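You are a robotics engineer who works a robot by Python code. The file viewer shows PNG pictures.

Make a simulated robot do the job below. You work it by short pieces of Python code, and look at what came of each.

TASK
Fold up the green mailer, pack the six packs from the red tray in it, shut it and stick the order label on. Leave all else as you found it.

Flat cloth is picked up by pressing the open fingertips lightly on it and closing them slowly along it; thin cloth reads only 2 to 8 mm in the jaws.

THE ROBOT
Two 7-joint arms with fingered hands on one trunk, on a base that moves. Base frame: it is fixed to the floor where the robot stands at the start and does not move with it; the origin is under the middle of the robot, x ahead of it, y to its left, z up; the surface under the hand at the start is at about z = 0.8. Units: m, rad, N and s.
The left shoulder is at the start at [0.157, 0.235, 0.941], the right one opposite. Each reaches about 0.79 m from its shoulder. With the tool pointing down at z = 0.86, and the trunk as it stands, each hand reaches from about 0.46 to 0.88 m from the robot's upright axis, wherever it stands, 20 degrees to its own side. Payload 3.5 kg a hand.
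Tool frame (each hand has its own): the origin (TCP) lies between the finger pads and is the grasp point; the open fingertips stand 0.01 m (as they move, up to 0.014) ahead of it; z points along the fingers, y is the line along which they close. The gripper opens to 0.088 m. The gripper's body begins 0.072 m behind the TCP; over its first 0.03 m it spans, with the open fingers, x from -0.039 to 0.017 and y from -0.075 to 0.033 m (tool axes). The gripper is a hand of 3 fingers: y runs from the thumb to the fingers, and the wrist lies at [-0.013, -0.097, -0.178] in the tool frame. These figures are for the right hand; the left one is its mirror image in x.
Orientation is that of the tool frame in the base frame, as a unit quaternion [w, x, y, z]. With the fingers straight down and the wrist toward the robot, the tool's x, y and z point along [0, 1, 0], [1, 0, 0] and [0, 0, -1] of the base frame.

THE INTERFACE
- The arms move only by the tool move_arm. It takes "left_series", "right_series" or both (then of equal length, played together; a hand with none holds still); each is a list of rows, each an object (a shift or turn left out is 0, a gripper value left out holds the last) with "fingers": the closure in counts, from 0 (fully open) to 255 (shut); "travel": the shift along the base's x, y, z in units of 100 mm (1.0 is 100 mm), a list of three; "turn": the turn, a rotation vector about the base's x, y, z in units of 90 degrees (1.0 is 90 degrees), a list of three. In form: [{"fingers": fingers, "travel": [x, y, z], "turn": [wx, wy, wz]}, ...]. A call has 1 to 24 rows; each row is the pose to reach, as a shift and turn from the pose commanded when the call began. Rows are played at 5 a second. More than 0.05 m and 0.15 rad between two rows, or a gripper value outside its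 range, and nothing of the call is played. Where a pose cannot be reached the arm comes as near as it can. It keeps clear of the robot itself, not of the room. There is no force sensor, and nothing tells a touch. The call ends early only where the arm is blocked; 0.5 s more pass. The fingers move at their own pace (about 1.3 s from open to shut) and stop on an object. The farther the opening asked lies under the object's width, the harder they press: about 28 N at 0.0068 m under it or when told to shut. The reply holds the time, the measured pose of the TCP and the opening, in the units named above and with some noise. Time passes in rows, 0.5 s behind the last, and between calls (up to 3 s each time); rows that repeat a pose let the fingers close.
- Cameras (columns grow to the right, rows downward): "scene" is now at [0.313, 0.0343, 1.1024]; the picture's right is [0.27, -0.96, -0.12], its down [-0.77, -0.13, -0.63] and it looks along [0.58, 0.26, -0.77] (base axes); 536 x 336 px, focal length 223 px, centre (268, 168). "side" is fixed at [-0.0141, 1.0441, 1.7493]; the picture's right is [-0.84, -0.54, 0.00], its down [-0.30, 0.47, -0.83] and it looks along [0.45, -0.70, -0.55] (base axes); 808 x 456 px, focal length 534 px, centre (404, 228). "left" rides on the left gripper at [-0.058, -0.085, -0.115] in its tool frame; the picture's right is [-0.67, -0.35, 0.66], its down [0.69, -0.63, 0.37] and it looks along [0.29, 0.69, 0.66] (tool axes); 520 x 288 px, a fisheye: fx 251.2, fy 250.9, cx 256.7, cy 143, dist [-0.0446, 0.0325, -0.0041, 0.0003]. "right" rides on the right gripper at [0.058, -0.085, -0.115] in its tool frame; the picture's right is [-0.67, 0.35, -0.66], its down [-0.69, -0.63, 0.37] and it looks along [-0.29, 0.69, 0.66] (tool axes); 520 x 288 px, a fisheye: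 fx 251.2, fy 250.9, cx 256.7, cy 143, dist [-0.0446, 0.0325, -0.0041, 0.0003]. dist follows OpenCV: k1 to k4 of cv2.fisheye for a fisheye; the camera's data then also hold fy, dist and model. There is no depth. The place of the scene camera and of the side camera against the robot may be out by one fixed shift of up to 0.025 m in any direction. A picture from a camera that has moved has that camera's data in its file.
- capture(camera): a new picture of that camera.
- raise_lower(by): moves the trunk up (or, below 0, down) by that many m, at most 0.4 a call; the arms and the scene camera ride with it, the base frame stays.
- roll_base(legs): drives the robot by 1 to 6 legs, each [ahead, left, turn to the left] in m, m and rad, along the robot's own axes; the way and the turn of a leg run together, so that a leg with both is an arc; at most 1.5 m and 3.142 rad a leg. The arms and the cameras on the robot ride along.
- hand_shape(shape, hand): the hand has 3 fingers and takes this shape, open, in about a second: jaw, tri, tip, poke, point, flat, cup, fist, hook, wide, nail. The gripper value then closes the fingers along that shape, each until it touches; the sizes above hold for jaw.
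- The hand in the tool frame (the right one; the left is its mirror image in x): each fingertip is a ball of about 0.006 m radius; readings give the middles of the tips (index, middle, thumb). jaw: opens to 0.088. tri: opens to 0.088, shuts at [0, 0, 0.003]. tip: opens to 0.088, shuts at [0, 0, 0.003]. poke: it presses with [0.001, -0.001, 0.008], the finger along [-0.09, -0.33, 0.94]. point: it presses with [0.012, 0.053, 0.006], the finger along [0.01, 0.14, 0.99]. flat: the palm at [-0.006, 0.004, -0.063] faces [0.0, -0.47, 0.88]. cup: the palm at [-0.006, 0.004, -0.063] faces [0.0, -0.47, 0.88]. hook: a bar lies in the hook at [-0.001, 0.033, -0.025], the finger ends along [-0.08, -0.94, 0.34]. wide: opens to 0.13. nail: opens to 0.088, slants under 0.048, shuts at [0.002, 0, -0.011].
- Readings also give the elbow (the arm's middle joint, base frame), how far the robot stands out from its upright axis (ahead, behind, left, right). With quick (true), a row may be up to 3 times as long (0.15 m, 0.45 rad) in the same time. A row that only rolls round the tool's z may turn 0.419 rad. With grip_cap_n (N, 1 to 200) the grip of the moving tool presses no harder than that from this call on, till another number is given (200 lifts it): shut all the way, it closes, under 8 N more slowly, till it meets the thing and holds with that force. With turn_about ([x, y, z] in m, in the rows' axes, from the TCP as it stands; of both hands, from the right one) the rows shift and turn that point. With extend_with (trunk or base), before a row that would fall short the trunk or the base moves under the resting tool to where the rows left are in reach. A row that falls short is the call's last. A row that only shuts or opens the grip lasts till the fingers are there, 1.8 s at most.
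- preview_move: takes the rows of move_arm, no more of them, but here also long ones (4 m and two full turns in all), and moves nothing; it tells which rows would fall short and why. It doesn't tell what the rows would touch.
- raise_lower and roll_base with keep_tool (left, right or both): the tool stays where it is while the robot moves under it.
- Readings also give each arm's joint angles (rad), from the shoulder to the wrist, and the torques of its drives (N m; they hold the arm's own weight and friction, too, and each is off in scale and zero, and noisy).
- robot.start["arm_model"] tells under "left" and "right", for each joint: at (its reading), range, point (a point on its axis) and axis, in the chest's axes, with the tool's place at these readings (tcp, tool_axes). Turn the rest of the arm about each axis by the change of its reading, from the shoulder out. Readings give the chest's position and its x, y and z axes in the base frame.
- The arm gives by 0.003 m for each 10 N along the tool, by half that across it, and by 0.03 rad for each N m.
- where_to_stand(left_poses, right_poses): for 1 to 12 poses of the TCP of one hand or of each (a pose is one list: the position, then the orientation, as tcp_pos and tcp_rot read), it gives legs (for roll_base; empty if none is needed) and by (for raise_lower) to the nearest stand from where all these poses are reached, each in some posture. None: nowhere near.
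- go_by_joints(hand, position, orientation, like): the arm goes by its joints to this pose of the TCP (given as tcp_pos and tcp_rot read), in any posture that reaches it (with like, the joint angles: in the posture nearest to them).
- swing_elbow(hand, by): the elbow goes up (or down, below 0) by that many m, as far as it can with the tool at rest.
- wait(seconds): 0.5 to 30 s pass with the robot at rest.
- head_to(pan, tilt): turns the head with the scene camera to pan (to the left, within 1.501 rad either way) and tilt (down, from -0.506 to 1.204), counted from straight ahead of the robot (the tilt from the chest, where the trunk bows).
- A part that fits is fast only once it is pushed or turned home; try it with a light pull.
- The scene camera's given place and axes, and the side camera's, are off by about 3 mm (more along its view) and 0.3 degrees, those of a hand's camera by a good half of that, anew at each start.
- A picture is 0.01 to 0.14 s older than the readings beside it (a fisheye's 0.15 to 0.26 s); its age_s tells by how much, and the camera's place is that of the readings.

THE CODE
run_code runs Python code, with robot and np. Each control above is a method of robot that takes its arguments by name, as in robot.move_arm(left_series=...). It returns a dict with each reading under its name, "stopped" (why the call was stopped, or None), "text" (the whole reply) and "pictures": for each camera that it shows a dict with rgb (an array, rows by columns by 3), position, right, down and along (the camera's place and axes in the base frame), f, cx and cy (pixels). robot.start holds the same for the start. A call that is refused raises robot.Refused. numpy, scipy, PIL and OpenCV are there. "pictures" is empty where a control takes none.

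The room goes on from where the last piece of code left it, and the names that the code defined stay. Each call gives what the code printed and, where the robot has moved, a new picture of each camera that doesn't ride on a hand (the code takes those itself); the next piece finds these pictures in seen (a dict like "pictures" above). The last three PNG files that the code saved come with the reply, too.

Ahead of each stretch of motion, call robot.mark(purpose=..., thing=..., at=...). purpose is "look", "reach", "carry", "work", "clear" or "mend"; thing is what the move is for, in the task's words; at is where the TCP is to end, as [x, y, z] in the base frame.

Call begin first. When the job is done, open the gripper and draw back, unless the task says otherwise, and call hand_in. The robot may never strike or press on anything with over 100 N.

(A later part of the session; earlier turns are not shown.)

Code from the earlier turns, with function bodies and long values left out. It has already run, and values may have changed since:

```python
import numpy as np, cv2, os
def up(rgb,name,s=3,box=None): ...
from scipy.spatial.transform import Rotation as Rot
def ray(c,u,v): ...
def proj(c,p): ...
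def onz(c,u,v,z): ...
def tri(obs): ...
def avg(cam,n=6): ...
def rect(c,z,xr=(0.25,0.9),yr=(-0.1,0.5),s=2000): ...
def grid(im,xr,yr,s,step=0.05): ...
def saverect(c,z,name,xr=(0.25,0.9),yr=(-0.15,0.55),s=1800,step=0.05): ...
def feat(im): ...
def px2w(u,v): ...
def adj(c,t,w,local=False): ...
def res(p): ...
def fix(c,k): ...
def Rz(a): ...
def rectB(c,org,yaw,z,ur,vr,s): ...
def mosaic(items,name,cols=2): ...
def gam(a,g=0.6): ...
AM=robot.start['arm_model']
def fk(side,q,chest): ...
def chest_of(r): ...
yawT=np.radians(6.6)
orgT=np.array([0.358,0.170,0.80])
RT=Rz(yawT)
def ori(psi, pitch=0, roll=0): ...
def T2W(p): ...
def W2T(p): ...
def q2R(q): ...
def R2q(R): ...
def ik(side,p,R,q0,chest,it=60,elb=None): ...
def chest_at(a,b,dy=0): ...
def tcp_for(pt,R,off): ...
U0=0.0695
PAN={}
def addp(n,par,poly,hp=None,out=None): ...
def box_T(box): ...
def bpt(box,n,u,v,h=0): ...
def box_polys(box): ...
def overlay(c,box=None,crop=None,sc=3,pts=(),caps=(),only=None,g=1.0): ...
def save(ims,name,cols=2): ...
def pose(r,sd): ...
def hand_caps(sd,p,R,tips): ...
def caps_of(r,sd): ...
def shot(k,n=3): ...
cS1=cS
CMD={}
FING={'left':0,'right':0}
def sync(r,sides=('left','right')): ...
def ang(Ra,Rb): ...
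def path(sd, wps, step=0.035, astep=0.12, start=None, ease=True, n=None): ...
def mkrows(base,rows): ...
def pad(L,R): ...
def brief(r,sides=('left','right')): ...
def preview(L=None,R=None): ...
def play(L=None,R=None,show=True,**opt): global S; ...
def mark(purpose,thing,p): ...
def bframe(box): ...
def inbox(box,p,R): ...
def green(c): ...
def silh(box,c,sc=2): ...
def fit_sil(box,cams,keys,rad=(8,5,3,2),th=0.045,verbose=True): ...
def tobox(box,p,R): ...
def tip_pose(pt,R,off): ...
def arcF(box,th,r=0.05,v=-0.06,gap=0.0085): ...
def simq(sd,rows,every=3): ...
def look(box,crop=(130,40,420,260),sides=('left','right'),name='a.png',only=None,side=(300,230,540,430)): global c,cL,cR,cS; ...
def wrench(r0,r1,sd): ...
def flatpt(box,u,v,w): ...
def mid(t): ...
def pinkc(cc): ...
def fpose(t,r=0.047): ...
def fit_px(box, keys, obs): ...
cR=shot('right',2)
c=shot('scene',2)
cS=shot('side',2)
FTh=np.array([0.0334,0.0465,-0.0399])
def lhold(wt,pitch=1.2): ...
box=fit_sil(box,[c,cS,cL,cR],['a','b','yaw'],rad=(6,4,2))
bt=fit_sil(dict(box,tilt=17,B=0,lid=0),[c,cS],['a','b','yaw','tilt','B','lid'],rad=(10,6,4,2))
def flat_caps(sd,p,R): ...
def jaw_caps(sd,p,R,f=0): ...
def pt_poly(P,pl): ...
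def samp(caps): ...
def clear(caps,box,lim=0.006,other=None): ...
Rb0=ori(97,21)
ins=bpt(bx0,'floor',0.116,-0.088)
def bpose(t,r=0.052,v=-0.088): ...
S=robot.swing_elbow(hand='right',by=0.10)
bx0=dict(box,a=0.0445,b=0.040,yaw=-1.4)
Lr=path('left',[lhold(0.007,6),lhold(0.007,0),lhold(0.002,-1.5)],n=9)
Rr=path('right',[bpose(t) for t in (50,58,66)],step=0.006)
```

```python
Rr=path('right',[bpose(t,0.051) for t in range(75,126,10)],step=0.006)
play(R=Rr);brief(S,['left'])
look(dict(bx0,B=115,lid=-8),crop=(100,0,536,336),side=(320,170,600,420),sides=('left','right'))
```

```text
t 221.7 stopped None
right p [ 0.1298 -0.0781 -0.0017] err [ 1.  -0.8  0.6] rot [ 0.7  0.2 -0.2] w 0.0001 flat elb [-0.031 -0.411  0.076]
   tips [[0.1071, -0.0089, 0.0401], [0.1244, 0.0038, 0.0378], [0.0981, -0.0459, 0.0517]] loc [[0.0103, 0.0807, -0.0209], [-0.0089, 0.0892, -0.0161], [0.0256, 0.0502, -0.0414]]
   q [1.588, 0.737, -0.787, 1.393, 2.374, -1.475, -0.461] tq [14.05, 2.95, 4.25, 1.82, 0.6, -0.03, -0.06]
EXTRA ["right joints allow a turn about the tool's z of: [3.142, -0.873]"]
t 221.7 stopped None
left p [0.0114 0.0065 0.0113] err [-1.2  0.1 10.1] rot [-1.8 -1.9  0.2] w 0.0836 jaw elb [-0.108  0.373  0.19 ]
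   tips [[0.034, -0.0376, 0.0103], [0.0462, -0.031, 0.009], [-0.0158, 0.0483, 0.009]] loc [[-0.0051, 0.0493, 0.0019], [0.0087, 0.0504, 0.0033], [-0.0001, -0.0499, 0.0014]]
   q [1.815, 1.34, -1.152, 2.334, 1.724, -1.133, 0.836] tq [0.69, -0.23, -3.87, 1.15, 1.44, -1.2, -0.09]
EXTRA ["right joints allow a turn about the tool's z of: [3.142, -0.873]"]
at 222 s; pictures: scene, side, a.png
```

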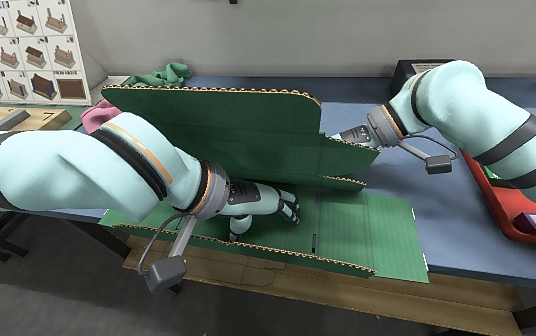

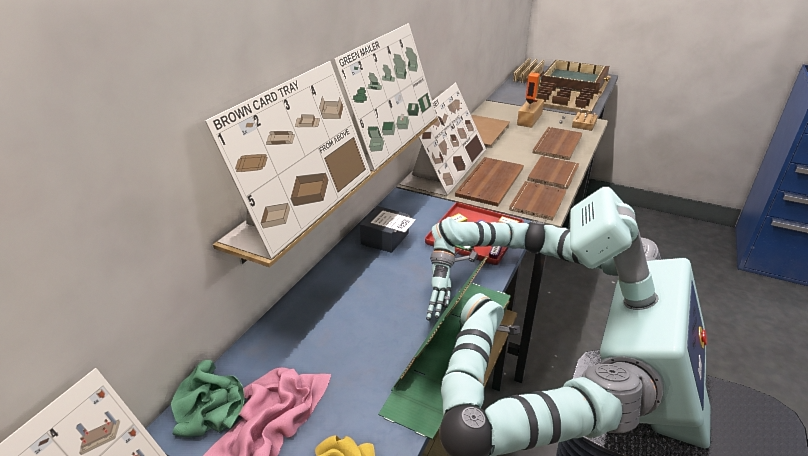

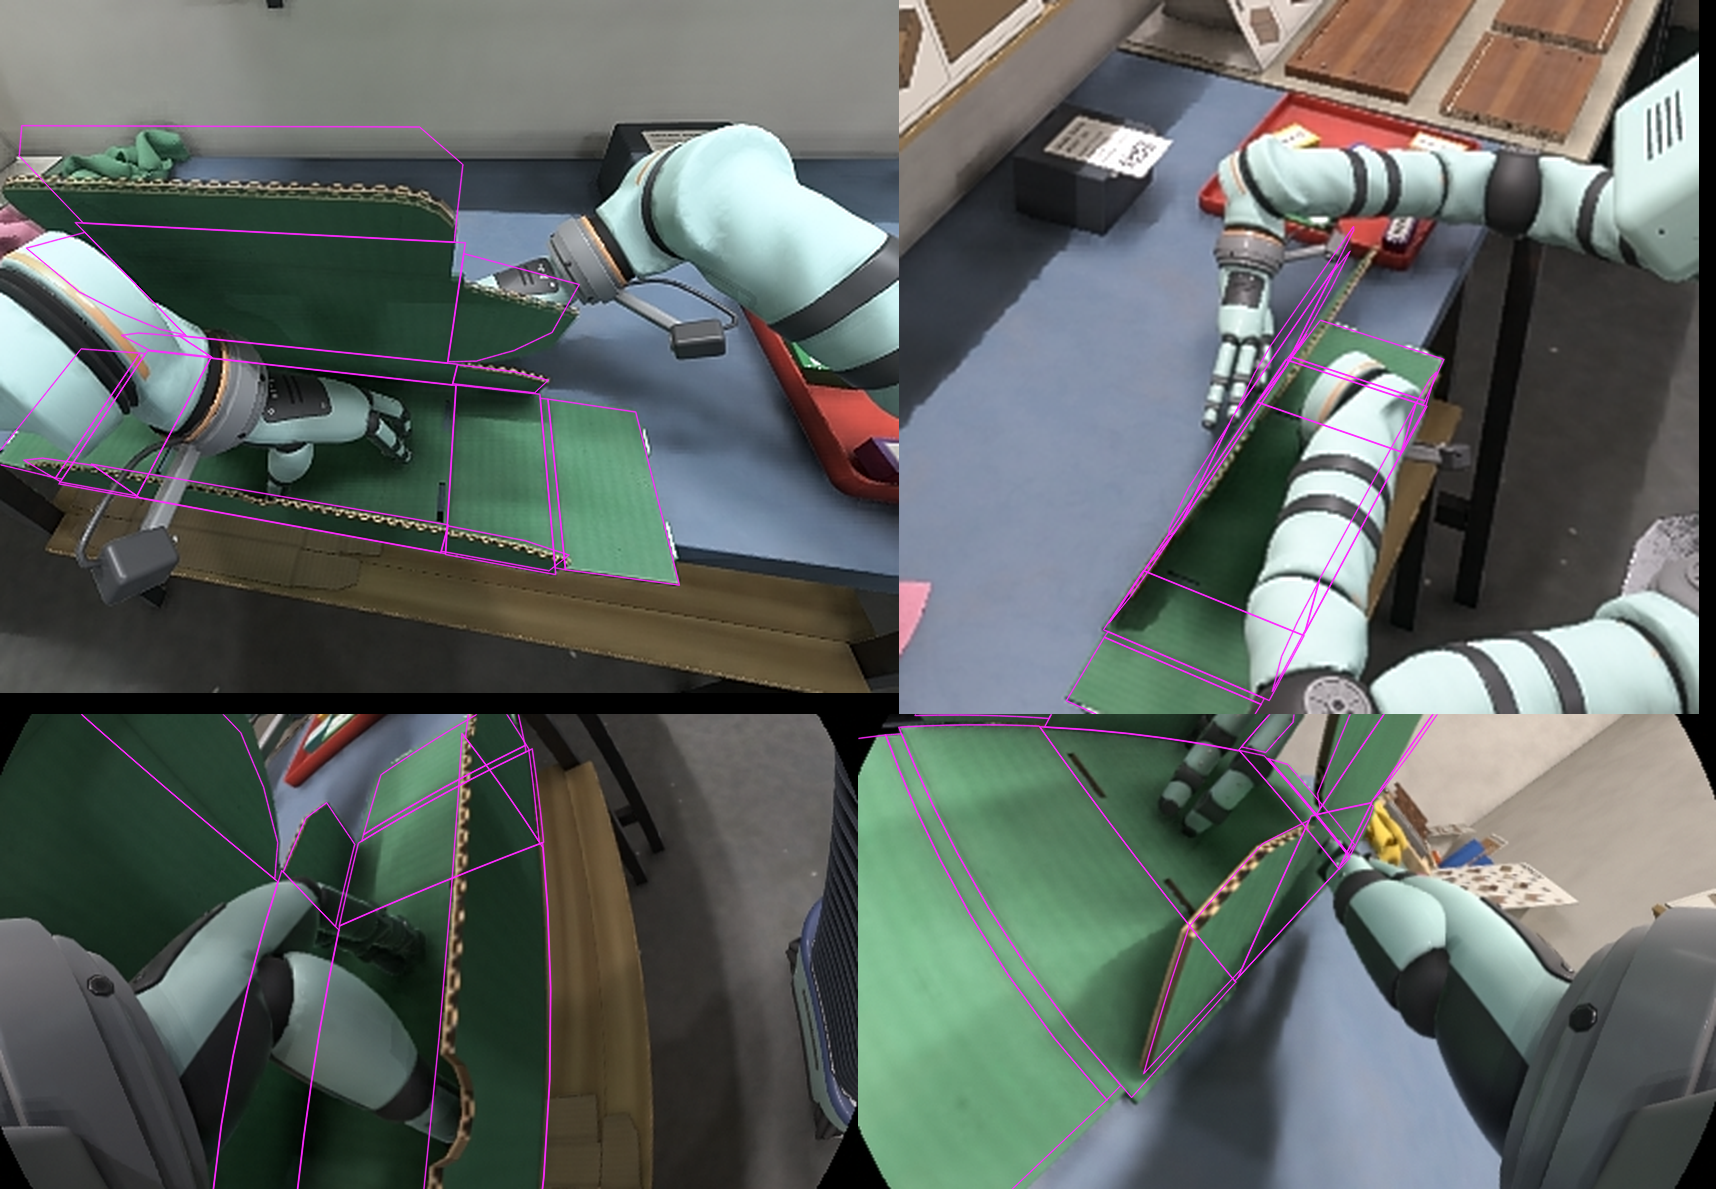

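```python
def bpose2(t,r=0.052,v=-0.086): return tip_pose(bpt(dict(bx0,B=t),'B',U0+r,v,-0.0088),ori(100,np.interp(t,[125,160],[15,19])),FTh)
Rr=path('right',[bpose2(t) for t in (135,145,153,161)],step=0.005)
play(R=Rr);brief(S,['left'])
look(dict(bx0,B=145,lid=-35),crop=(100,0,536,336),side=(320,170,600,420),sides=('left','right'))
```

```text
t 224.5 stopped None
right p [ 0.1062 -0.0713 -0.018 ] err [ 2.3 -0.   8.2] rot [ 1.3  1.8 -1.2] w 0.0806 flat elb [-0.048 -0.424  0.05 ]
   tips [[0.088, -0.0051, 0.0315], [0.1042, 0.0072, 0.0281], [0.083, -0.0417, 0.0404]] loc [[0.0091, 0.0812, -0.0222], [-0.0089, 0.0892, -0.0161], [0.0199, 0.051, -0.0427]]
   q [1.473, 0.752, -0.749, 1.511, 2.332, -1.363, -0.471] tq [6.87, -0.03, -3.28, 4.93, -0.4, -3.29, -0.83]
EXTRA ["right joints allow a turn about the tool's z of: [3.316, -1.047]"]
t 224.5 stopped None
left p [0.0115 0.0064 0.0111] err [-1.1 -0.   9.9] rot [-1.8 -1.9  0.2] w 0.0819 jaw elb [-0.108  0.373  0.19 ]
   tips [[0.0341, -0.0377, 0.0101], [0.0463, -0.0311, 0.0088], [-0.0157, 0.0482, 0.0088]] loc [[-0.0051, 0.0493, 0.0019], [0.0087, 0.0504, 0.0033], [-0.0001, -0.0499, 0.0014]]
   q [1.813, 1.34, -1.152, 2.334, 1.723, -1.131, 0.836] tq [1.14, -0.07, -3.86, 1.19, 1.59, -1.16, -0.03]
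EXTRA ["right joints allow a turn about the tool's z of: [3.316, -1.047]"]
at 229 s; pictures: scene, side, a.png
```

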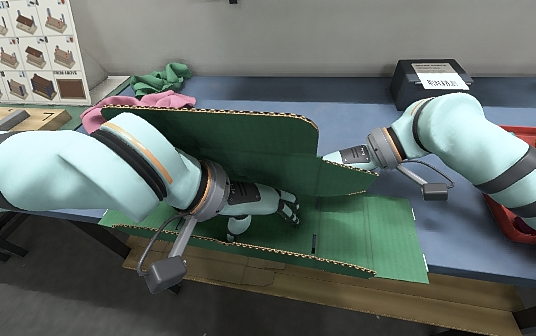

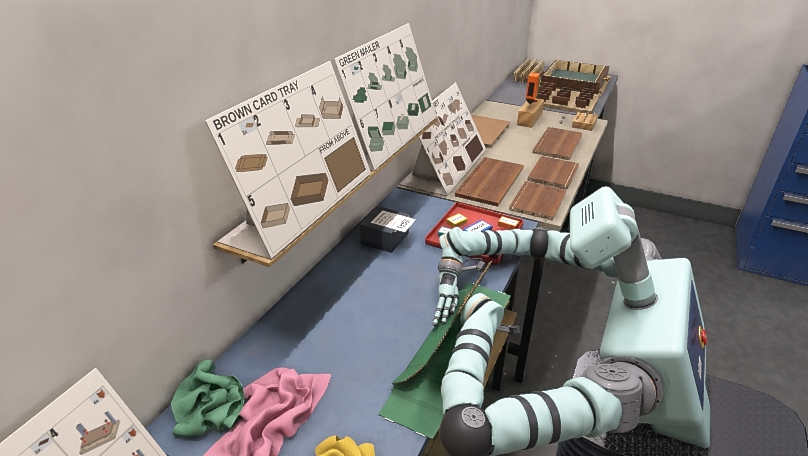

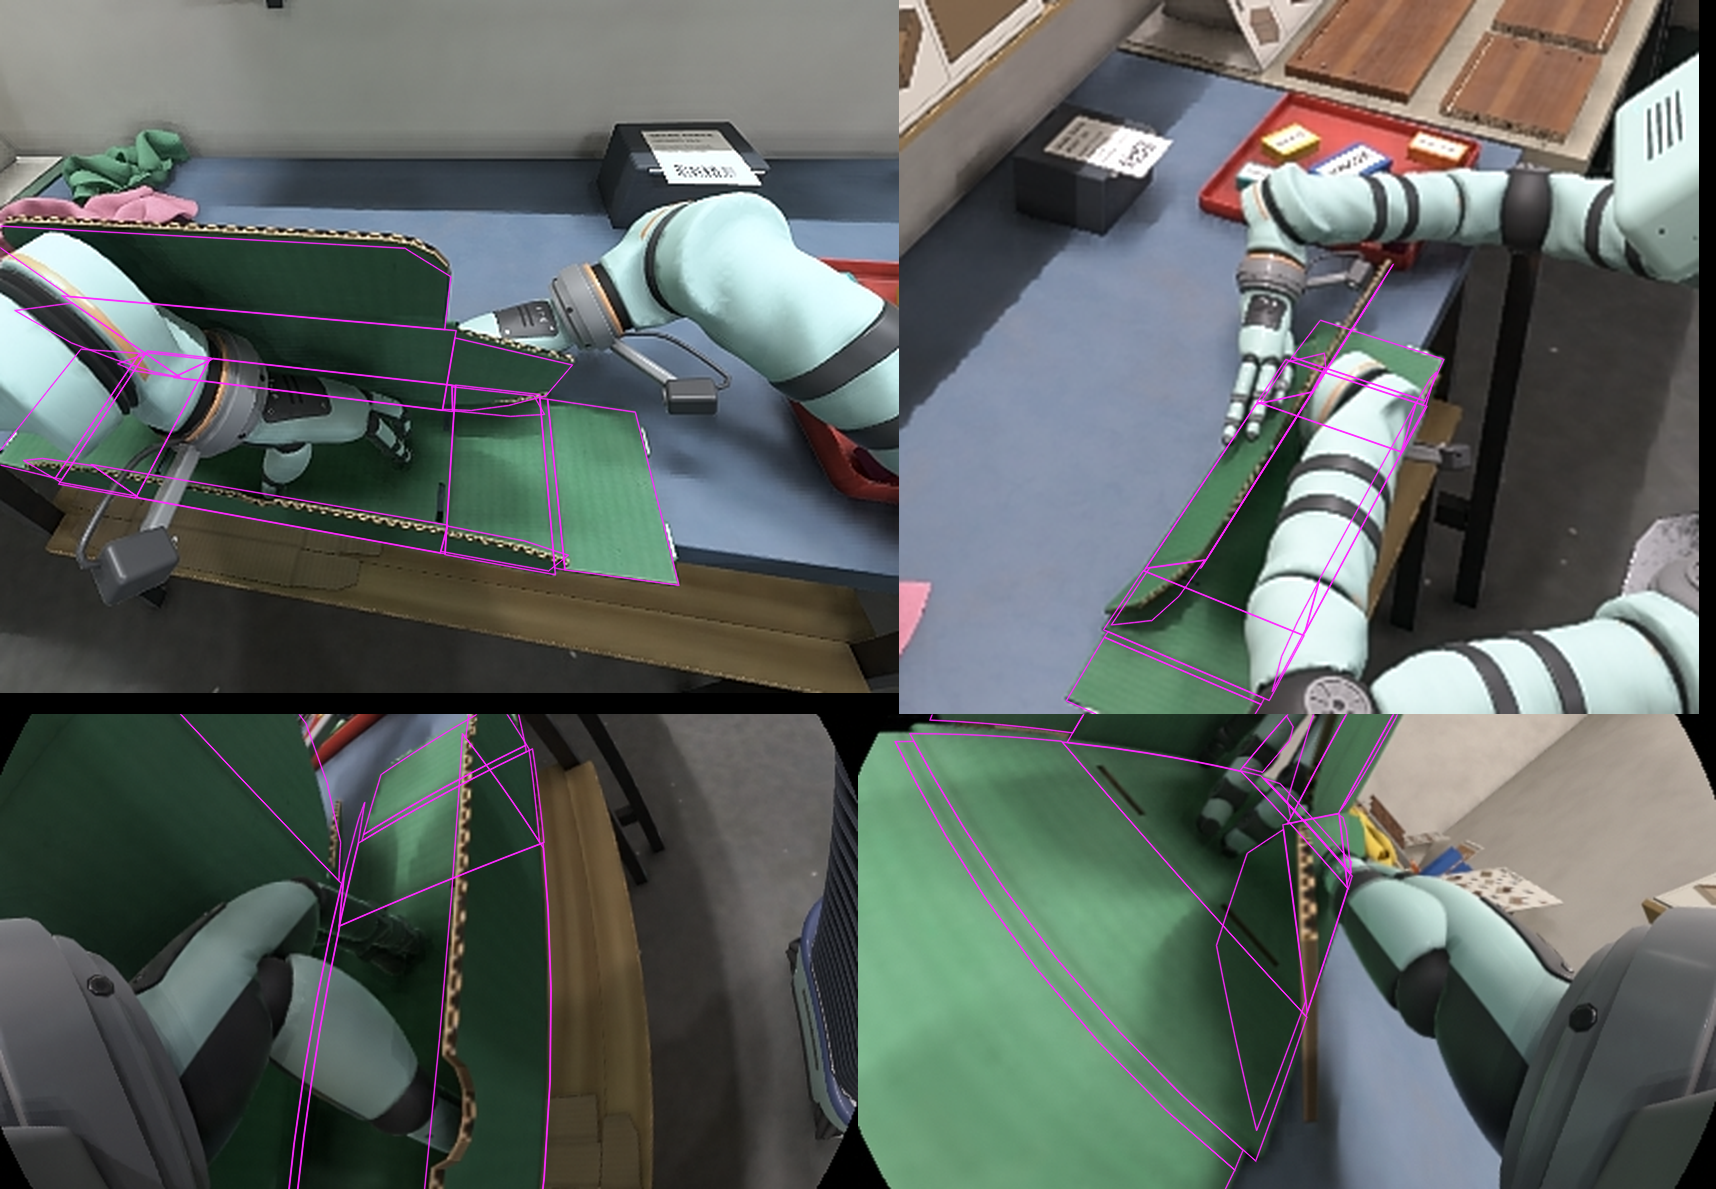

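```python
bb=fit_px(dict(bx0,B=138,lid=-28),['B'],[(cR,'B',(.1345,-.11),None,(1300-858)/1.65,(830-714)/1.65)])
Rr=path('right',[bpose2(145),bpose(125)]+[bpose(t) for t in range(110,49,-15)],step=0.011)
mark('clear','green mailer back wall',Rr[-1][0])
play(R=Rr)
look(dict(bx0,B=78,lid=-2),crop=(100,0,536,336),side=(320,170,600,420),sides=('left','right'))
box=fit_sil(dict(bx0,B=78,lid=-2),[c,cS],['a','b','yaw','B','lid','tuck'],rad=(10,6,4,2))
```

```text
{'B': 140.2553} res [-0.1 -4. ]
t 231.8 stopped None
right p [ 0.1883 -0.0687 -0.0198] err [-0.6 -0.8  1.3] rot [ 0.  -0.3  0. ] w 0.0 flat elb [-0.026 -0.358  0.059]
   tips [[0.1674, -0.0088, 0.0348], [0.1843, 0.0039, 0.035], [0.1509, -0.051, 0.0372]] loc [[0.01, 0.0806, -0.0203], [-0.0089, 0.0892, -0.0161], [0.0335, 0.0472, -0.0401]]
   q [1.585, 0.552, -0.67, 0.946, 2.501, -1.571, -0.766] tq [6.07, -1.81, 2.6, 1.77, 0.52, 0.18, 0.06]
EXTRA ["right joints allow a turn about the tool's z of: [3.316, -0.349]"]
{'a': 0.0435, 'b': 0.0387, 'yaw': -1.4831, 'B': 73.3069, 'lid': -11.8177, 'tuck': -6.6837} 391 med 0.39
at 232 s; pictures: scene, side, a.png
```

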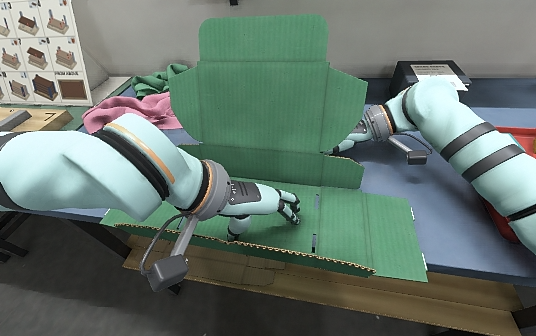

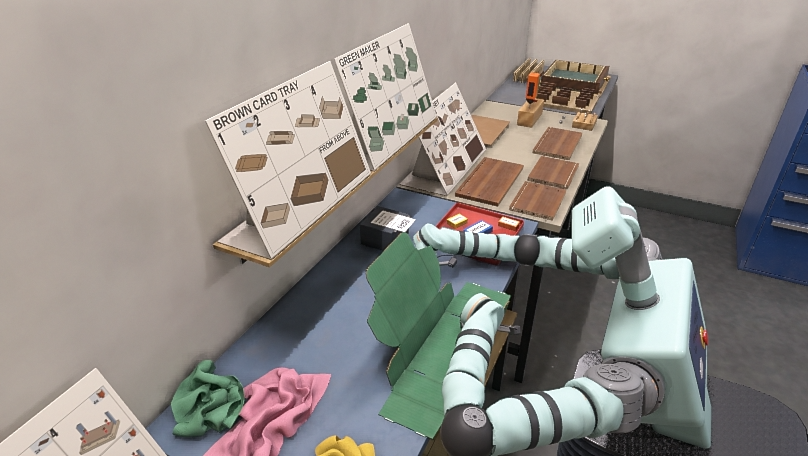

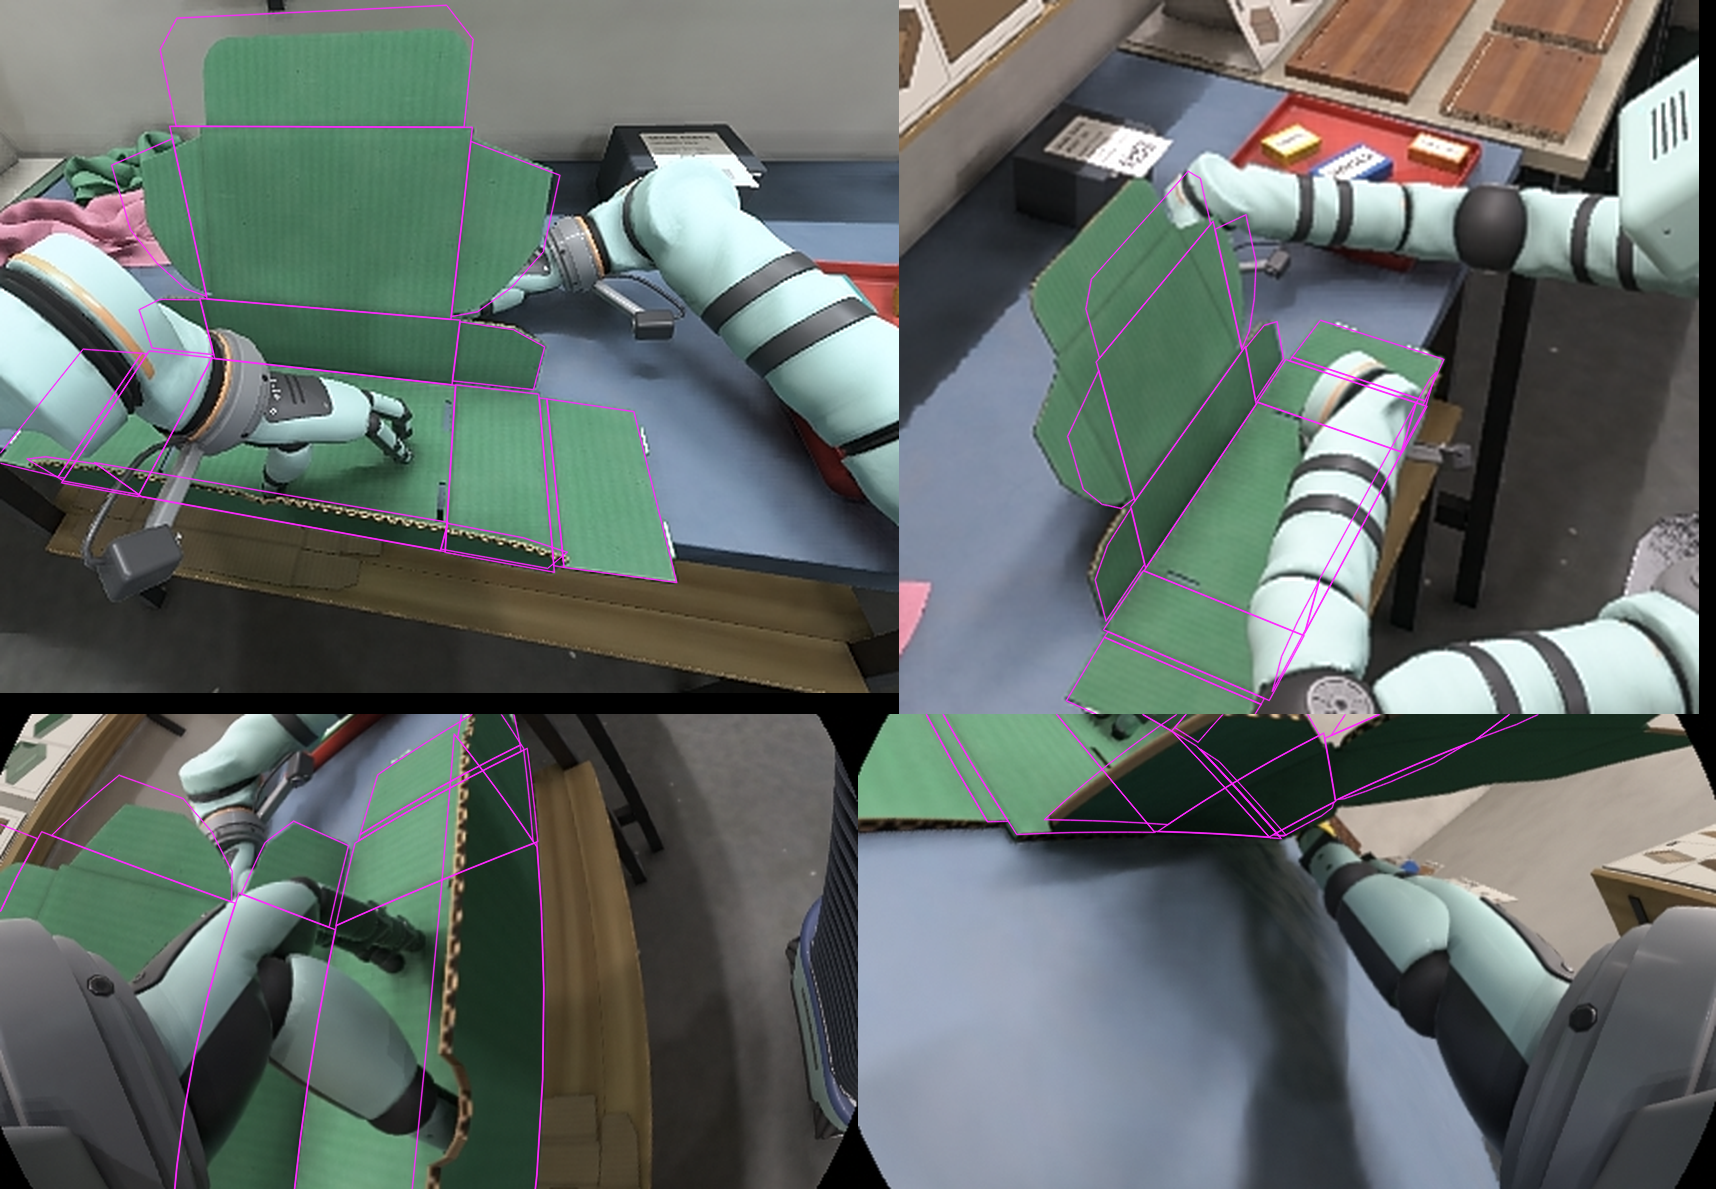

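```python
Sx=S
mark('mend','right forearm off the red tray',CMD['right'][0])
S=robot.swing_elbow(hand='right',by=0.08);brief(S,['right']);print(Sx['chest position'],S['chest position'])
cS=shot('side',4);c=shot('scene',2)
ur=(0.0,0.35);vr=(-0.65,-0.27)
save([grid(rectB(cc,orgT[:2],yawT,0.822,ur,vr,2000),ur,vr,2000,0.05) for cc in (cS1,cS)],'a.png')
```

```text
t 232.8 stopped None
right p [ 0.1893 -0.0675 -0.0212] err [ 0.4  0.4 -0.1] rot [-0.1 -0.  -0. ] w 0.0 flat elb [-0.02  -0.377  0.094]
   tips [[0.1687, -0.0074, 0.0333], [0.1857, 0.0053, 0.0335], [0.1514, -0.0496, 0.0366]] loc [[0.01, 0.0806, -0.0203], [-0.0089, 0.0892, -0.0161], [0.0343, 0.0476, -0.0407]]
   q [1.705, 0.663, -1.026, 0.965, 2.777, -1.393, -0.93] tq [15.07, 4.83, 4.5, 0.78, 0.54, 0.15, 0.0]
EXTRA ['right hand out of reach, approached as far as the arm can: row 1']
[-0.0048, 0.0487, 0.948] [-0.0023, 0.0497, 0.9476]
at 233 s; pictures: scene, side, a.png
```

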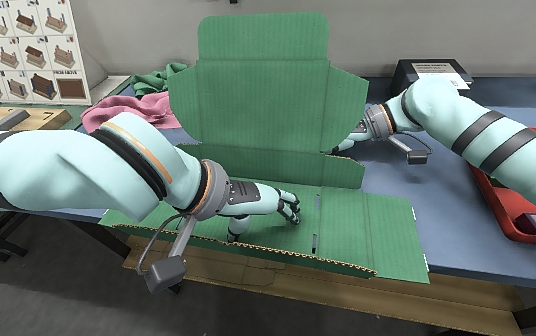

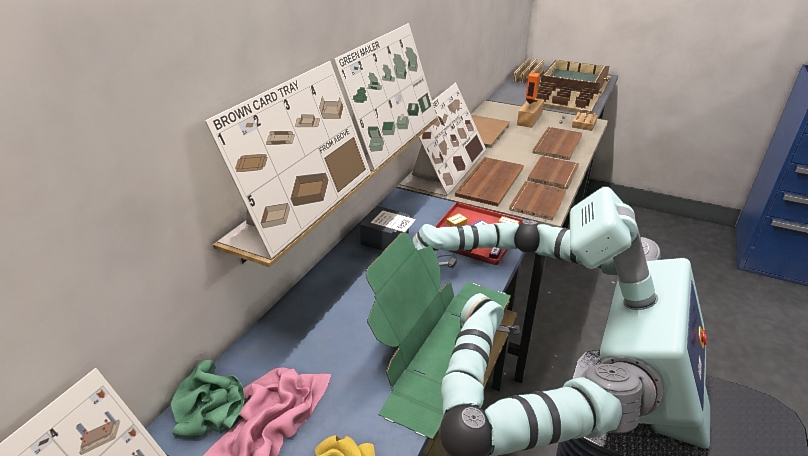

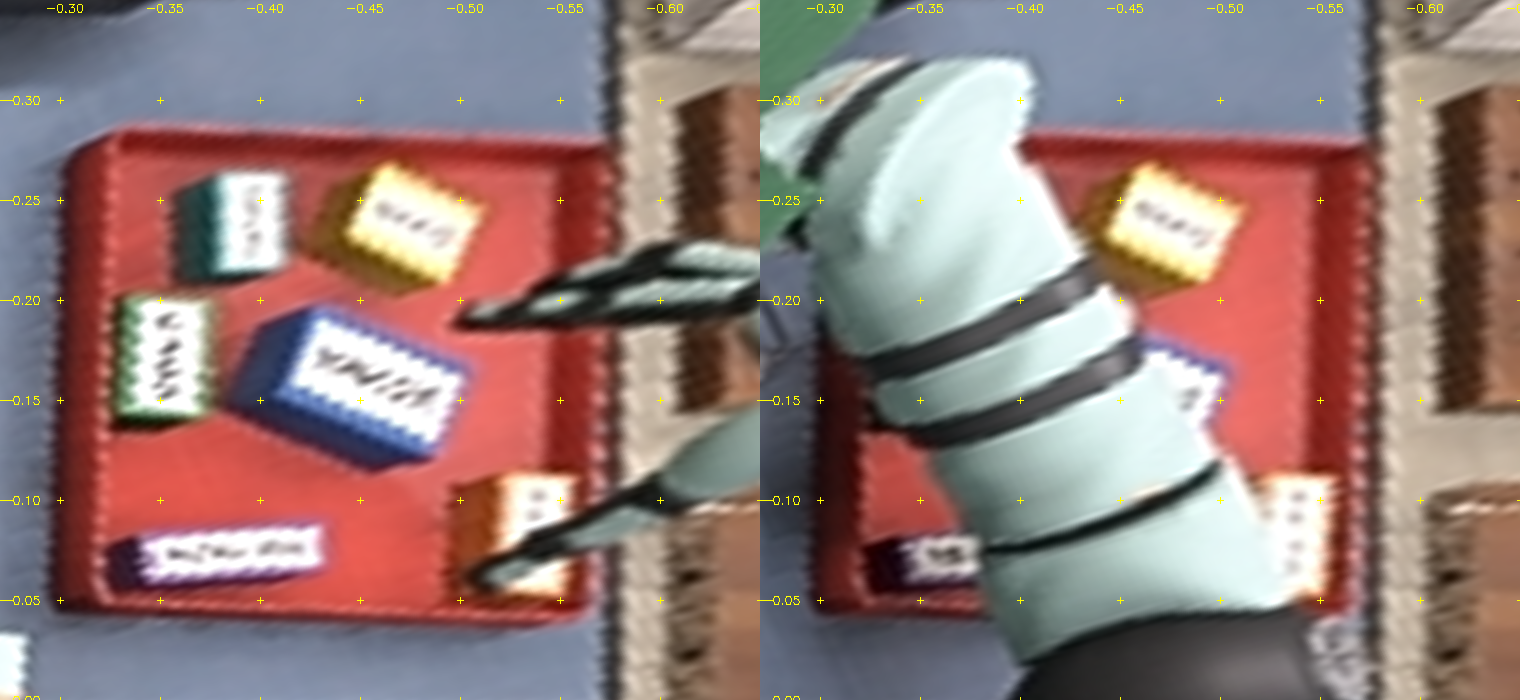

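```python
c=shot('scene',2);cS=shot('side',2)
box=fit_sil(box,[c,cS],['a','b','yaw','B','lid','tuck','eBl','eBr'],rad=(4,2))
def ik2(side,p,R,q0,chest,it=25):
    q=np.array(q0,float);rg=np.array(AM[side]['range'])
    for _ in range(it):
        pc,Rc,pts,ax=fk(side,q,chest);e=np.r_[p-pc,0.3*Rot.from_matrix(R@Rc.T).as_rotvec()]
        if np.linalg.norm(e)<2e-4: break
        J=np.vstack([np.cross(ax,pc-pts).T,0.3*ax.T]);w=np.clip(np.minimum(q-rg[:,0],rg[:,1]-q)/0.2,0.03,1)
        dq=w*(J.T@np.linalg.solve((J*w)@J.T+1e-5*np.eye(6),e));dq*=min(1,0.3/np.abs(dq).max());q=np.clip(q+dq,rg[:,0]+0.02,rg[:,1]-0.02)
    return q,np.linalg.norm(e)
def simq(sd,rows,every=3,ch=None,q=None):
    ch=ch or chest_of(S);q=np.array(S[sd+'_joint angles']) if q is None else q
    for i,(p,R,f) in enumerate(rows):
        q,e=ik2(sd,T2W(p),RT@R,q,ch)
        if i%every==0 or i==len(rows)-1: print(i,np.round(p,3),round(e,4),np.round(q,2),np.round(W2T(fk(sd,q,ch)[2][[3,5]]),3).tolist())
    return q
RI=np.array([0.005,0.0492,0.0017]);RM=np.array([-0.009,0.050,0.003])
pH,RH=inbox(box,[0.0,0.040,0.0],ori(-88,1.2));pH[2]=0.003
p0_,R0_=CMD['left']
Lr=path('left',[(p0_+[0.002,0.002,0.022],R0_,0,0.012),(pH+[-0.004,-0.004,0.026],ori(-84,1)),(pH+[0,0,0.012],RH,0,0.02),(pH,RH,0,0.005)],step=0.025)
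t0=CMD['right'][0]+CMD['right'][1]@FTh
Rr=path('right',[tip_pose(t0+[0.006,-0.07,0.012],ori(95,18),FTh),tip_pose([0.14,-0.19,0.075],ori(82,4),FTh)],step=0.03)
for p,R,f in Rr: print(clear(flat_caps('right',p,R),box),end=' | ')
for p,R,f in Lr: print(clear(jaw_caps('left',p,R),box),end=' | ')
print();simq('right',Rr,2);preview(L=Lr,R=Rr)
```

```text
{'a': 0.0436, 'b': 0.0387, 'yaw': -1.4822, 'B': 74.4367, 'lid': -13.6774, 'tuck': -5.0521, 'eBl': -1.7717, 'eBr': -3.0686} 385 med 0.39
 |  |  |  |  |  |  |  | i2-floor:-4 i2-table:-2 m2-floor:-5 m2-table:-3 th2-floor:-1 th2-F:5 |  |  |  |  |  | i2-floor:6 m2-floor:5 th2-floor:5 th2-table:6 | i2-floor:-2 i2-table:-0 m2-floor:-3 m2-table:-1 th2-floor:-3 th2-table:-2 | i2-floor:-5 i2-table:-4 m2-floor:-6 m2-table:-5 th2-floor:-7 th2-table:-5 | i2-floor:-6 i2-table:-4 m2-floor:-7 m2-table:-5 th2-floor:-7 th2-table:-6 | 
0 [ 0.191 -0.079 -0.02 ] 0.0002 [ 1.71  0.67 -1.03  0.94  2.78 -1.41 -0.92] [[-0.022, -0.379, 0.096], [0.229, -0.239, 0.098]]
2 [ 0.194 -0.131 -0.01 ] 0.0 [ 1.73  0.81 -1.08  1.05  2.75 -1.42 -0.85] [[-0.03, -0.416, 0.116], [0.223, -0.281, 0.124]]
4 [ 0.19  -0.183  0.006] 0.0 [ 1.77  0.98 -1.14  1.2   2.69 -1.37 -0.72] [[-0.047, -0.456, 0.144], [0.204, -0.317, 0.158]]
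6 [ 0.172 -0.229  0.027] 0.0 [ 1.83  1.16 -1.21  1.39  2.6  -1.34 -0.54] [[-0.072, -0.494, 0.175], [0.172, -0.343, 0.195]]
7 [ 0.167 -0.238  0.032] 0.0 [ 1.85  1.19 -1.22  1.43  2.58 -1.34 -0.5 ] [[-0.078, -0.5, 0.181], [0.164, -0.348, 0.203]]
PREVIEW 10 every row is in reach
left fingertips at the last pose, as now bent (base frame): [[0.393, 0.203, 0.802], [0.407, 0.204, 0.801], [0.386, 0.302, 0.801]]
right fingertips at the last pose, as now bent (base frame): [[0.544, 0.033, 0.857], [0.563, 0.04, 0.853], [0.518, -0.001, 0.874]]
at 233 s; pictures: scene, side
```

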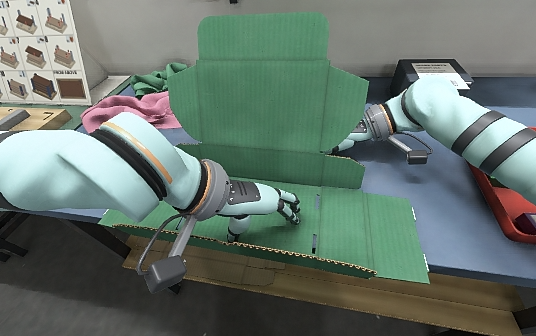

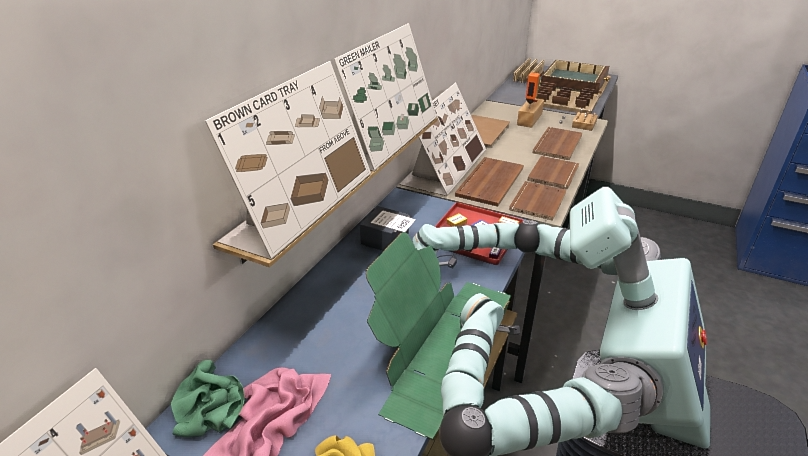

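```python
import inspect
print(PAN.keys())
for k,v in PAN.items(): print(k,{a:(np.round(b,4).tolist() if isinstance(b,np.ndarray) else b) for a,b in v.items()})
look(box)
brief(S)
```

```text
dict_keys(['floor', 'F', 'B', 'lid', 'tuck', 'eFr', 'eBr', 'Sr', 'Tr', 'Ir', 'Dr', 'eFl', 'eBl', 'Sl', 'Tl', 'Il', 'Dl'])
floor {'par': None, 'poly': [[-0.0695, -0.113, 0.0], [0.0695, -0.113, 0.0], [0.0695, 0.113, 0.0], [-0.0695, 0.113, 0.0]], 'hp': None, 'ax': None}
F {'par': 'floor', 'poly': [[-0.0695, -0.11, 0.0], [-0.135, -0.11, 0.0], [-0.135, 0.11, 0.0], [-0.0695, 0.11, 0.0]], 'hp': [-0.0695, 0.0, 0.0], 'ax': [0.0, 1.0, -0.0]}
B {'par': 'floor', 'poly': [[0.0695, -0.11, 0.0], [0.1345, -0.11, 0.0], [0.1345, 0.11, 0.0], [0.0695, 0.11, 0.0]], 'hp': [0.0695, 0.0, 0.0], 'ax': [0.0, -1.0, 0.0]}
lid {'par': 'B', 'poly': [[0.1345, -0.103, 0.0], [0.27, -0.103, 0.0], [0.27, 0.103, 0.0], [0.1345, 0.103, 0.0]], 'hp': [0.1345, 0.0, 0.0], 'ax': [0.0, -1.0, 0.0]}
tuck {'par': 'lid', 'poly': [[0.27, -0.098, 0.0], [0.315, -0.098, 0.0], [0.331, -0.082, 0.0], [0.331, 0.082, 0.0], [0.315, 0.098, 0.0], [0.27, 0.098, 0.0]], 'hp': [0.27, 0.0, 0.0], 'ax': [0.0, -1.0, 0.0]}
eFr {'par': 'F', 'poly': [[-0.074, -0.11, 0.0], [-0.074, -0.175, 0.0], [-0.117, -0.175, 0.0], [-0.13, -0.15, 0.0], [-0.133, -0.11, 0.0]], 'hp': [0.0, -0.11, 0.0], 'ax': [-1.0, 0.0, 0.0]}
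eBr {'par': 'B', 'poly': [[0.074, -0.11, 0.0], [0.074, -0.175, 0.0], [0.117, -0.175, 0.0], [0.13, -0.15, 0.0], [0.133, -0.11, 0.0]], 'hp': [0.0, -0.11, 0.0], 'ax': [-1.0, 0.0, 0.0]}
Sr {'par': 'floor', 'poly': [[-0.07, -0.113, 0.0], [-0.07, -0.18, 0.0], [0.07, -0.18, 0.0], [0.07, -0.113, 0.0]], 'hp': [0.0, -0.113, 0.0], 'ax': [-1.0, 0.0, 0.0]}
Tr {'par': 'Sr', 'poly': [[-0.066, -0.18, 0.0], [-0.066, -0.186, 0.0], [0.066, -0.186, 0.0], [0.066, -0.18, 0.0]], 'hp': [0.0, -0.18, 0.0], 'ax': [-1.0, 0.0, 0.0]}
Ir {'par': 'Tr', 'poly': [[-0.066, -0.186, 0.0], [-0.063, -0.25, 0.0], [0.063, -0.25, 0.0], [0.066, -0.186, 0.0]], 'hp': [0.0, -0.186, 0.0], 'ax': [-1.0, 0.0, 0.0]}
Dr {'par': 'lid', 'poly': [[0.137, -0.103, 0.0], [0.143, -0.122, 0.0], [0.165, -0.143, 0.0], [0.193, -0.159, 0.0], [0.243, -0.159, 0.0], [0.262, -0.103, 0.0]], 'hp': [0.0, -0.103, 0.0], 'ax': [-1.0, 0.0, 0.0]}
eFl {'par': 'F', 'poly': [[-0.074, 0.11, 0.0], [-0.074, 0.175, 0.0], [-0.117, 0.175, 0.0], [-0.13, 0.15, 0.0], [-0.133, 0.11, 0.0]], 'hp': [0.0, 0.11, 0.0], 'ax': [1.0, 0.0, 0.0]}
eBl {'par': 'B', 'poly': [[0.074, 0.11, 0.0], [0.074, 0.175, 0.0], [0.117, 0.175, 0.0], [0.13, 0.15, 0.0], [0.133, 0.11, 0.0]], 'hp': [0.0, 0.11, 0.0], 'ax': [1.0, 0.0, 0.0]}
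Sl {'par': 'floor', 'poly': [[-0.07, 0.113, 0.0], [-0.07, 0.18, 0.0], [0.07, 0.18, 0.0], [0.07, 0.113, 0.0]], 'hp': [0.0, 0.113, 0.0], 'ax': [1.0, 0.0, 0.0]}
Tl {'par': 'Sl', 'poly': [[-0.066, 0.18, 0.0], [-0.066, 0.186, 0.0], [0.066, 0.186, 0.0], [0.066, 0.18, 0.0]], 'hp': [0.0, 0.18, 0.0], 'ax': [1.0, 0.0, 0.0]}
Il {'par': 'Tl', 'poly': [[-0.066, 0.186, 0.0], [-0.063, 0.25, 0.0], [0.063, 0.25, 0.0], [0.066, 0.186, 0.0]], 'hp': [0.0, 0.186, 0.0], 'ax': [1.0, 0.0, 0.0]}
Dl {'par': 'lid', 'poly': [[0.137, 0.103, 0.0], [0.143, 0.122, 0.0], [0.165, 0.143, 0.0], [0.193, 0.159, 0.0], [0.243, 0.159, 0.0], [0.262, 0.103, 0.0]], 'hp': [0.0, 0.103, 0.0], 'ax': [1.0, 0.0, 0.0]}
t 232.8 stopped None
left p [0.0116 0.006  0.0125] err [-1.1 -0.4 11.3] rot [-1.7 -1.9  0.2] w 0.0828 jaw elb [-0.107  0.374  0.188]
   tips [[0.0342, -0.0381, 0.0114], [0.0462, -0.0307, 0.0101], [-0.0157, 0.0478, 0.0103]] loc [[-0.0051, 0.0493, 0.0019], [0.009, 0.0496, 0.0033], [-0.0001, -0.0499, 0.0014]]
   q [1.815, 1.34, -1.15, 2.334, 1.726, -1.133, 0.836] tq [1.67, 0.08, -3.69, 1.33, 1.53, -1.35, -0.01]
right p [ 0.1893 -0.0675 -0.0212] err [ 0.4  0.4 -0.1] rot [-0.1 -0.  -0. ] w 0.0 flat elb [-0.02  -0.377  0.094]
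   tips [[0.1687, -0.0074, 0.0333], [0.1857, 0.0053, 0.0335], [0.1514, -0.0496, 0.0366]] loc [[0.01, 0.0806, -0.0203], [-0.0089, 0.0892, -0.0161], [0.0343, 0.0476, -0.0407]]
   q [1.705, 0.663, -1.026, 0.965, 2.777, -1.393, -0.93] tq [15.07, 4.83, 4.5, 0.78, 0.54, 0.15, 0.0]
EXTRA ['right hand out of reach, approached as far as the arm can: row 1']
at 233 s; pictures: a.png
```

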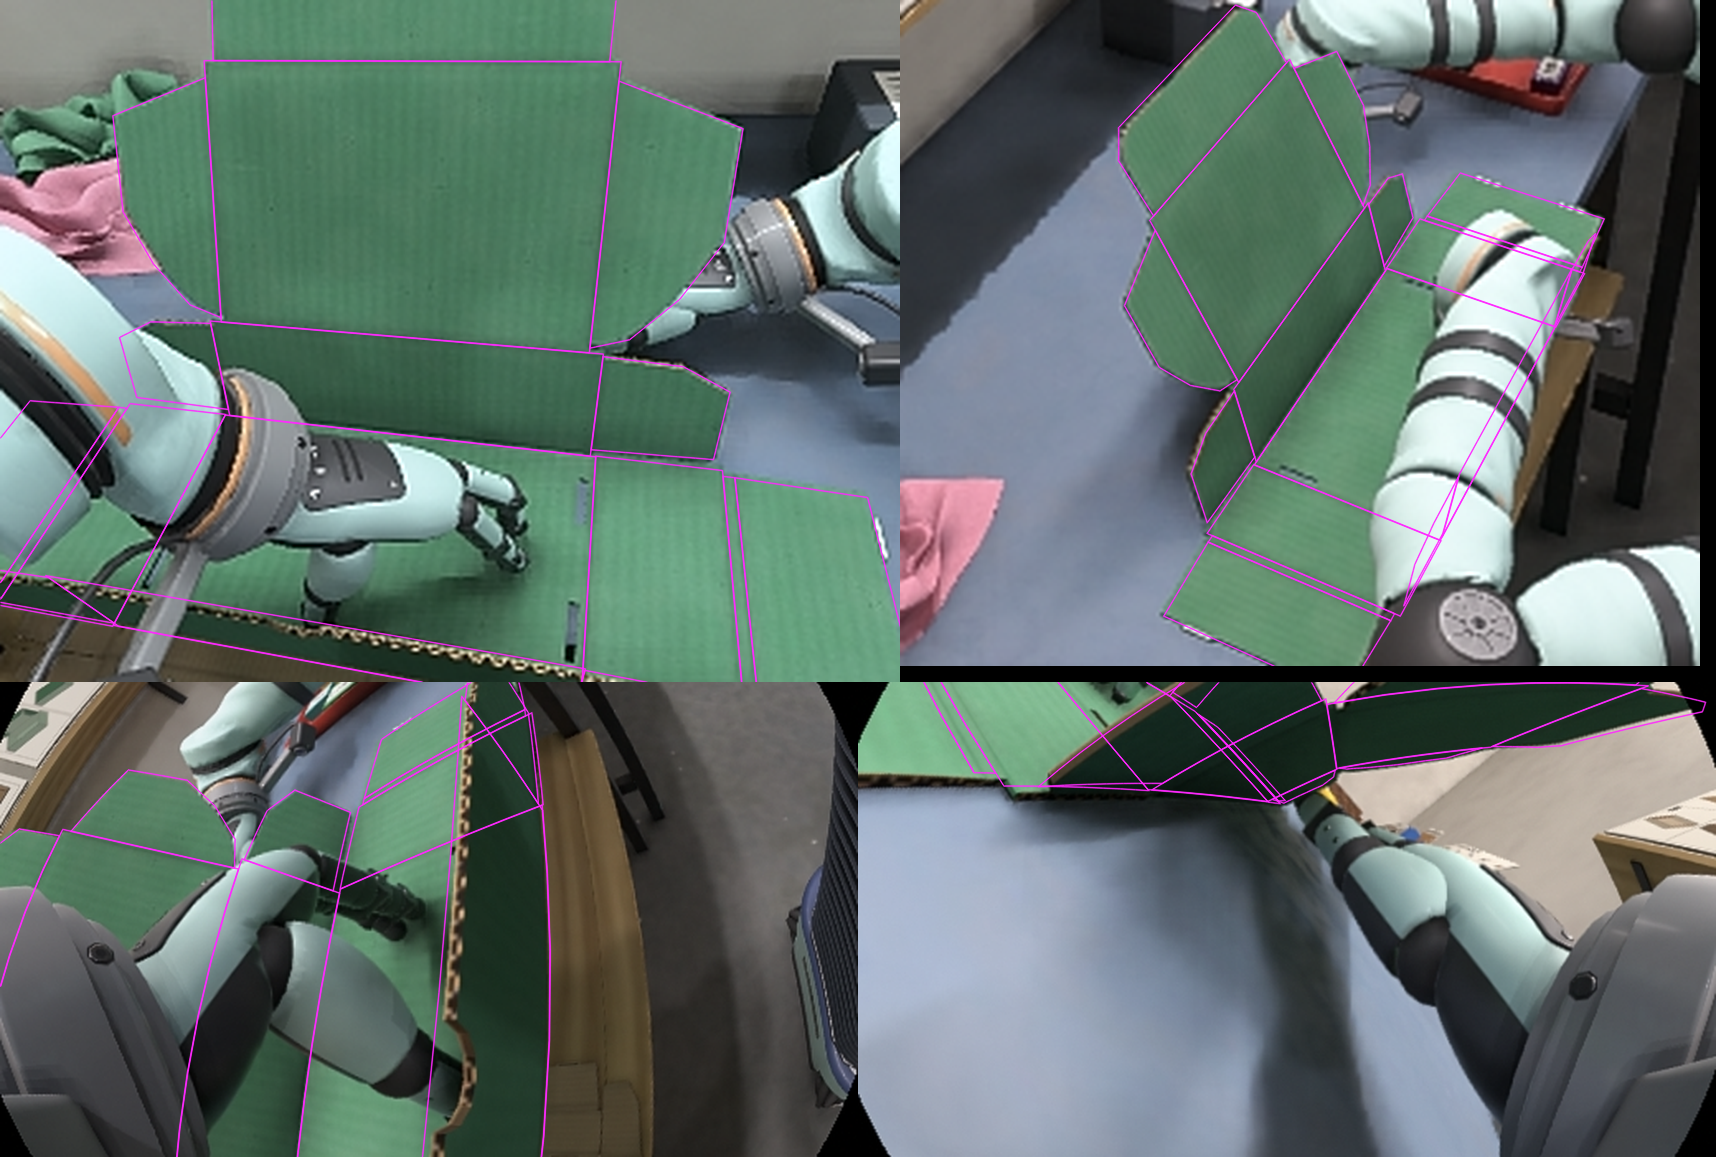

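```python
for p,R,f in Lr: print(np.round(p,3),round(f),clear(jaw_caps('left',p,R,f),box,0.004))
for p,R,f in Rr: print(np.round(p,3),round(f),clear(flat_caps('right',p,R),box,0.008))
simq('right',Rr,2);simq('left',Lr,3)
print(CMD,FING)
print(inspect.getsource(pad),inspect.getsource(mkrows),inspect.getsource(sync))
```

```text
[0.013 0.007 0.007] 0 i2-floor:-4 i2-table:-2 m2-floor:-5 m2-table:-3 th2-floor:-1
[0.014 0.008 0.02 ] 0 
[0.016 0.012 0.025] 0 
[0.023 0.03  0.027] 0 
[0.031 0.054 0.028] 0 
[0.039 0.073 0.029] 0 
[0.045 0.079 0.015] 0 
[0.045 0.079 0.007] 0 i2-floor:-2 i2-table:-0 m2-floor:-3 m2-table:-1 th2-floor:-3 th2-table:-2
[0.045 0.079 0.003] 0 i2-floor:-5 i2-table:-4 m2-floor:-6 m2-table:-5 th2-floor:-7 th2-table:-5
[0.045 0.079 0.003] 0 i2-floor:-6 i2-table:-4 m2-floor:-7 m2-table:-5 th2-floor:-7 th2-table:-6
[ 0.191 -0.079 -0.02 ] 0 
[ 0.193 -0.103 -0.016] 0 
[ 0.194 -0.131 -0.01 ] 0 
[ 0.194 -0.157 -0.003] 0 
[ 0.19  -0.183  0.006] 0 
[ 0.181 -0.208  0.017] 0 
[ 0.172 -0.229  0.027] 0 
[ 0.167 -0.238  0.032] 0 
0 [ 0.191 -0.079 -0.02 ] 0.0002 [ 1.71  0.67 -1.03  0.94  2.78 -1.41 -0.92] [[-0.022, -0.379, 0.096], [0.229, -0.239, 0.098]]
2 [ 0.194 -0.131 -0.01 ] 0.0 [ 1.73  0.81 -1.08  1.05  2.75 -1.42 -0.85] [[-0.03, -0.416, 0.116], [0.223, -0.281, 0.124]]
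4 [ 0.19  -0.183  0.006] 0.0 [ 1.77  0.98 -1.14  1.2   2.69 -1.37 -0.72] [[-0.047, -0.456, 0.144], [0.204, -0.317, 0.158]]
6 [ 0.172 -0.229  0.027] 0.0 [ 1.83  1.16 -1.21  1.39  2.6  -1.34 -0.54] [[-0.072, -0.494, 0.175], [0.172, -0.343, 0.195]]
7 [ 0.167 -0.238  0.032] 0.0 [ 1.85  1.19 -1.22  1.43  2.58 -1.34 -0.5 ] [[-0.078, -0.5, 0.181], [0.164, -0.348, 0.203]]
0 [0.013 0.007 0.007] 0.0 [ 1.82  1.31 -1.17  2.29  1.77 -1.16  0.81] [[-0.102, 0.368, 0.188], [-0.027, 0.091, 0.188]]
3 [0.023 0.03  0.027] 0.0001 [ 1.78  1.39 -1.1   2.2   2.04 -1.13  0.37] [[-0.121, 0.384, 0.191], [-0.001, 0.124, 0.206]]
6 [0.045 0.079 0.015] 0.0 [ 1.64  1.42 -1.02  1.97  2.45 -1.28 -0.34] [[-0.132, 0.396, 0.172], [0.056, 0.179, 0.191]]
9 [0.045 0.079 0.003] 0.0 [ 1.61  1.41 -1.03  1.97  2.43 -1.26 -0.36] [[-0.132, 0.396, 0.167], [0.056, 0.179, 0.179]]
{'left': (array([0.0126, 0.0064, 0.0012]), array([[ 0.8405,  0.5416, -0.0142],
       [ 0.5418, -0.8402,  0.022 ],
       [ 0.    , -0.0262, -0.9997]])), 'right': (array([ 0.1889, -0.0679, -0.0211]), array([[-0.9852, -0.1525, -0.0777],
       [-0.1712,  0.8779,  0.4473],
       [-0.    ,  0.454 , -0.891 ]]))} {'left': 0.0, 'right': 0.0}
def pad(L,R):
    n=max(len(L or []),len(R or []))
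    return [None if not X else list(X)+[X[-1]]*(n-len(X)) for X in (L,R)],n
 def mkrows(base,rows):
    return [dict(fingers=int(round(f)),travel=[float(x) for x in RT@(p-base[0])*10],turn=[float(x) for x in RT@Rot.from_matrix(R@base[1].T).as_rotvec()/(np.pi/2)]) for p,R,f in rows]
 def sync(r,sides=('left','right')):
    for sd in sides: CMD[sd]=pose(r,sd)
at 233 s; pictures: none, as the robot has not moved
```

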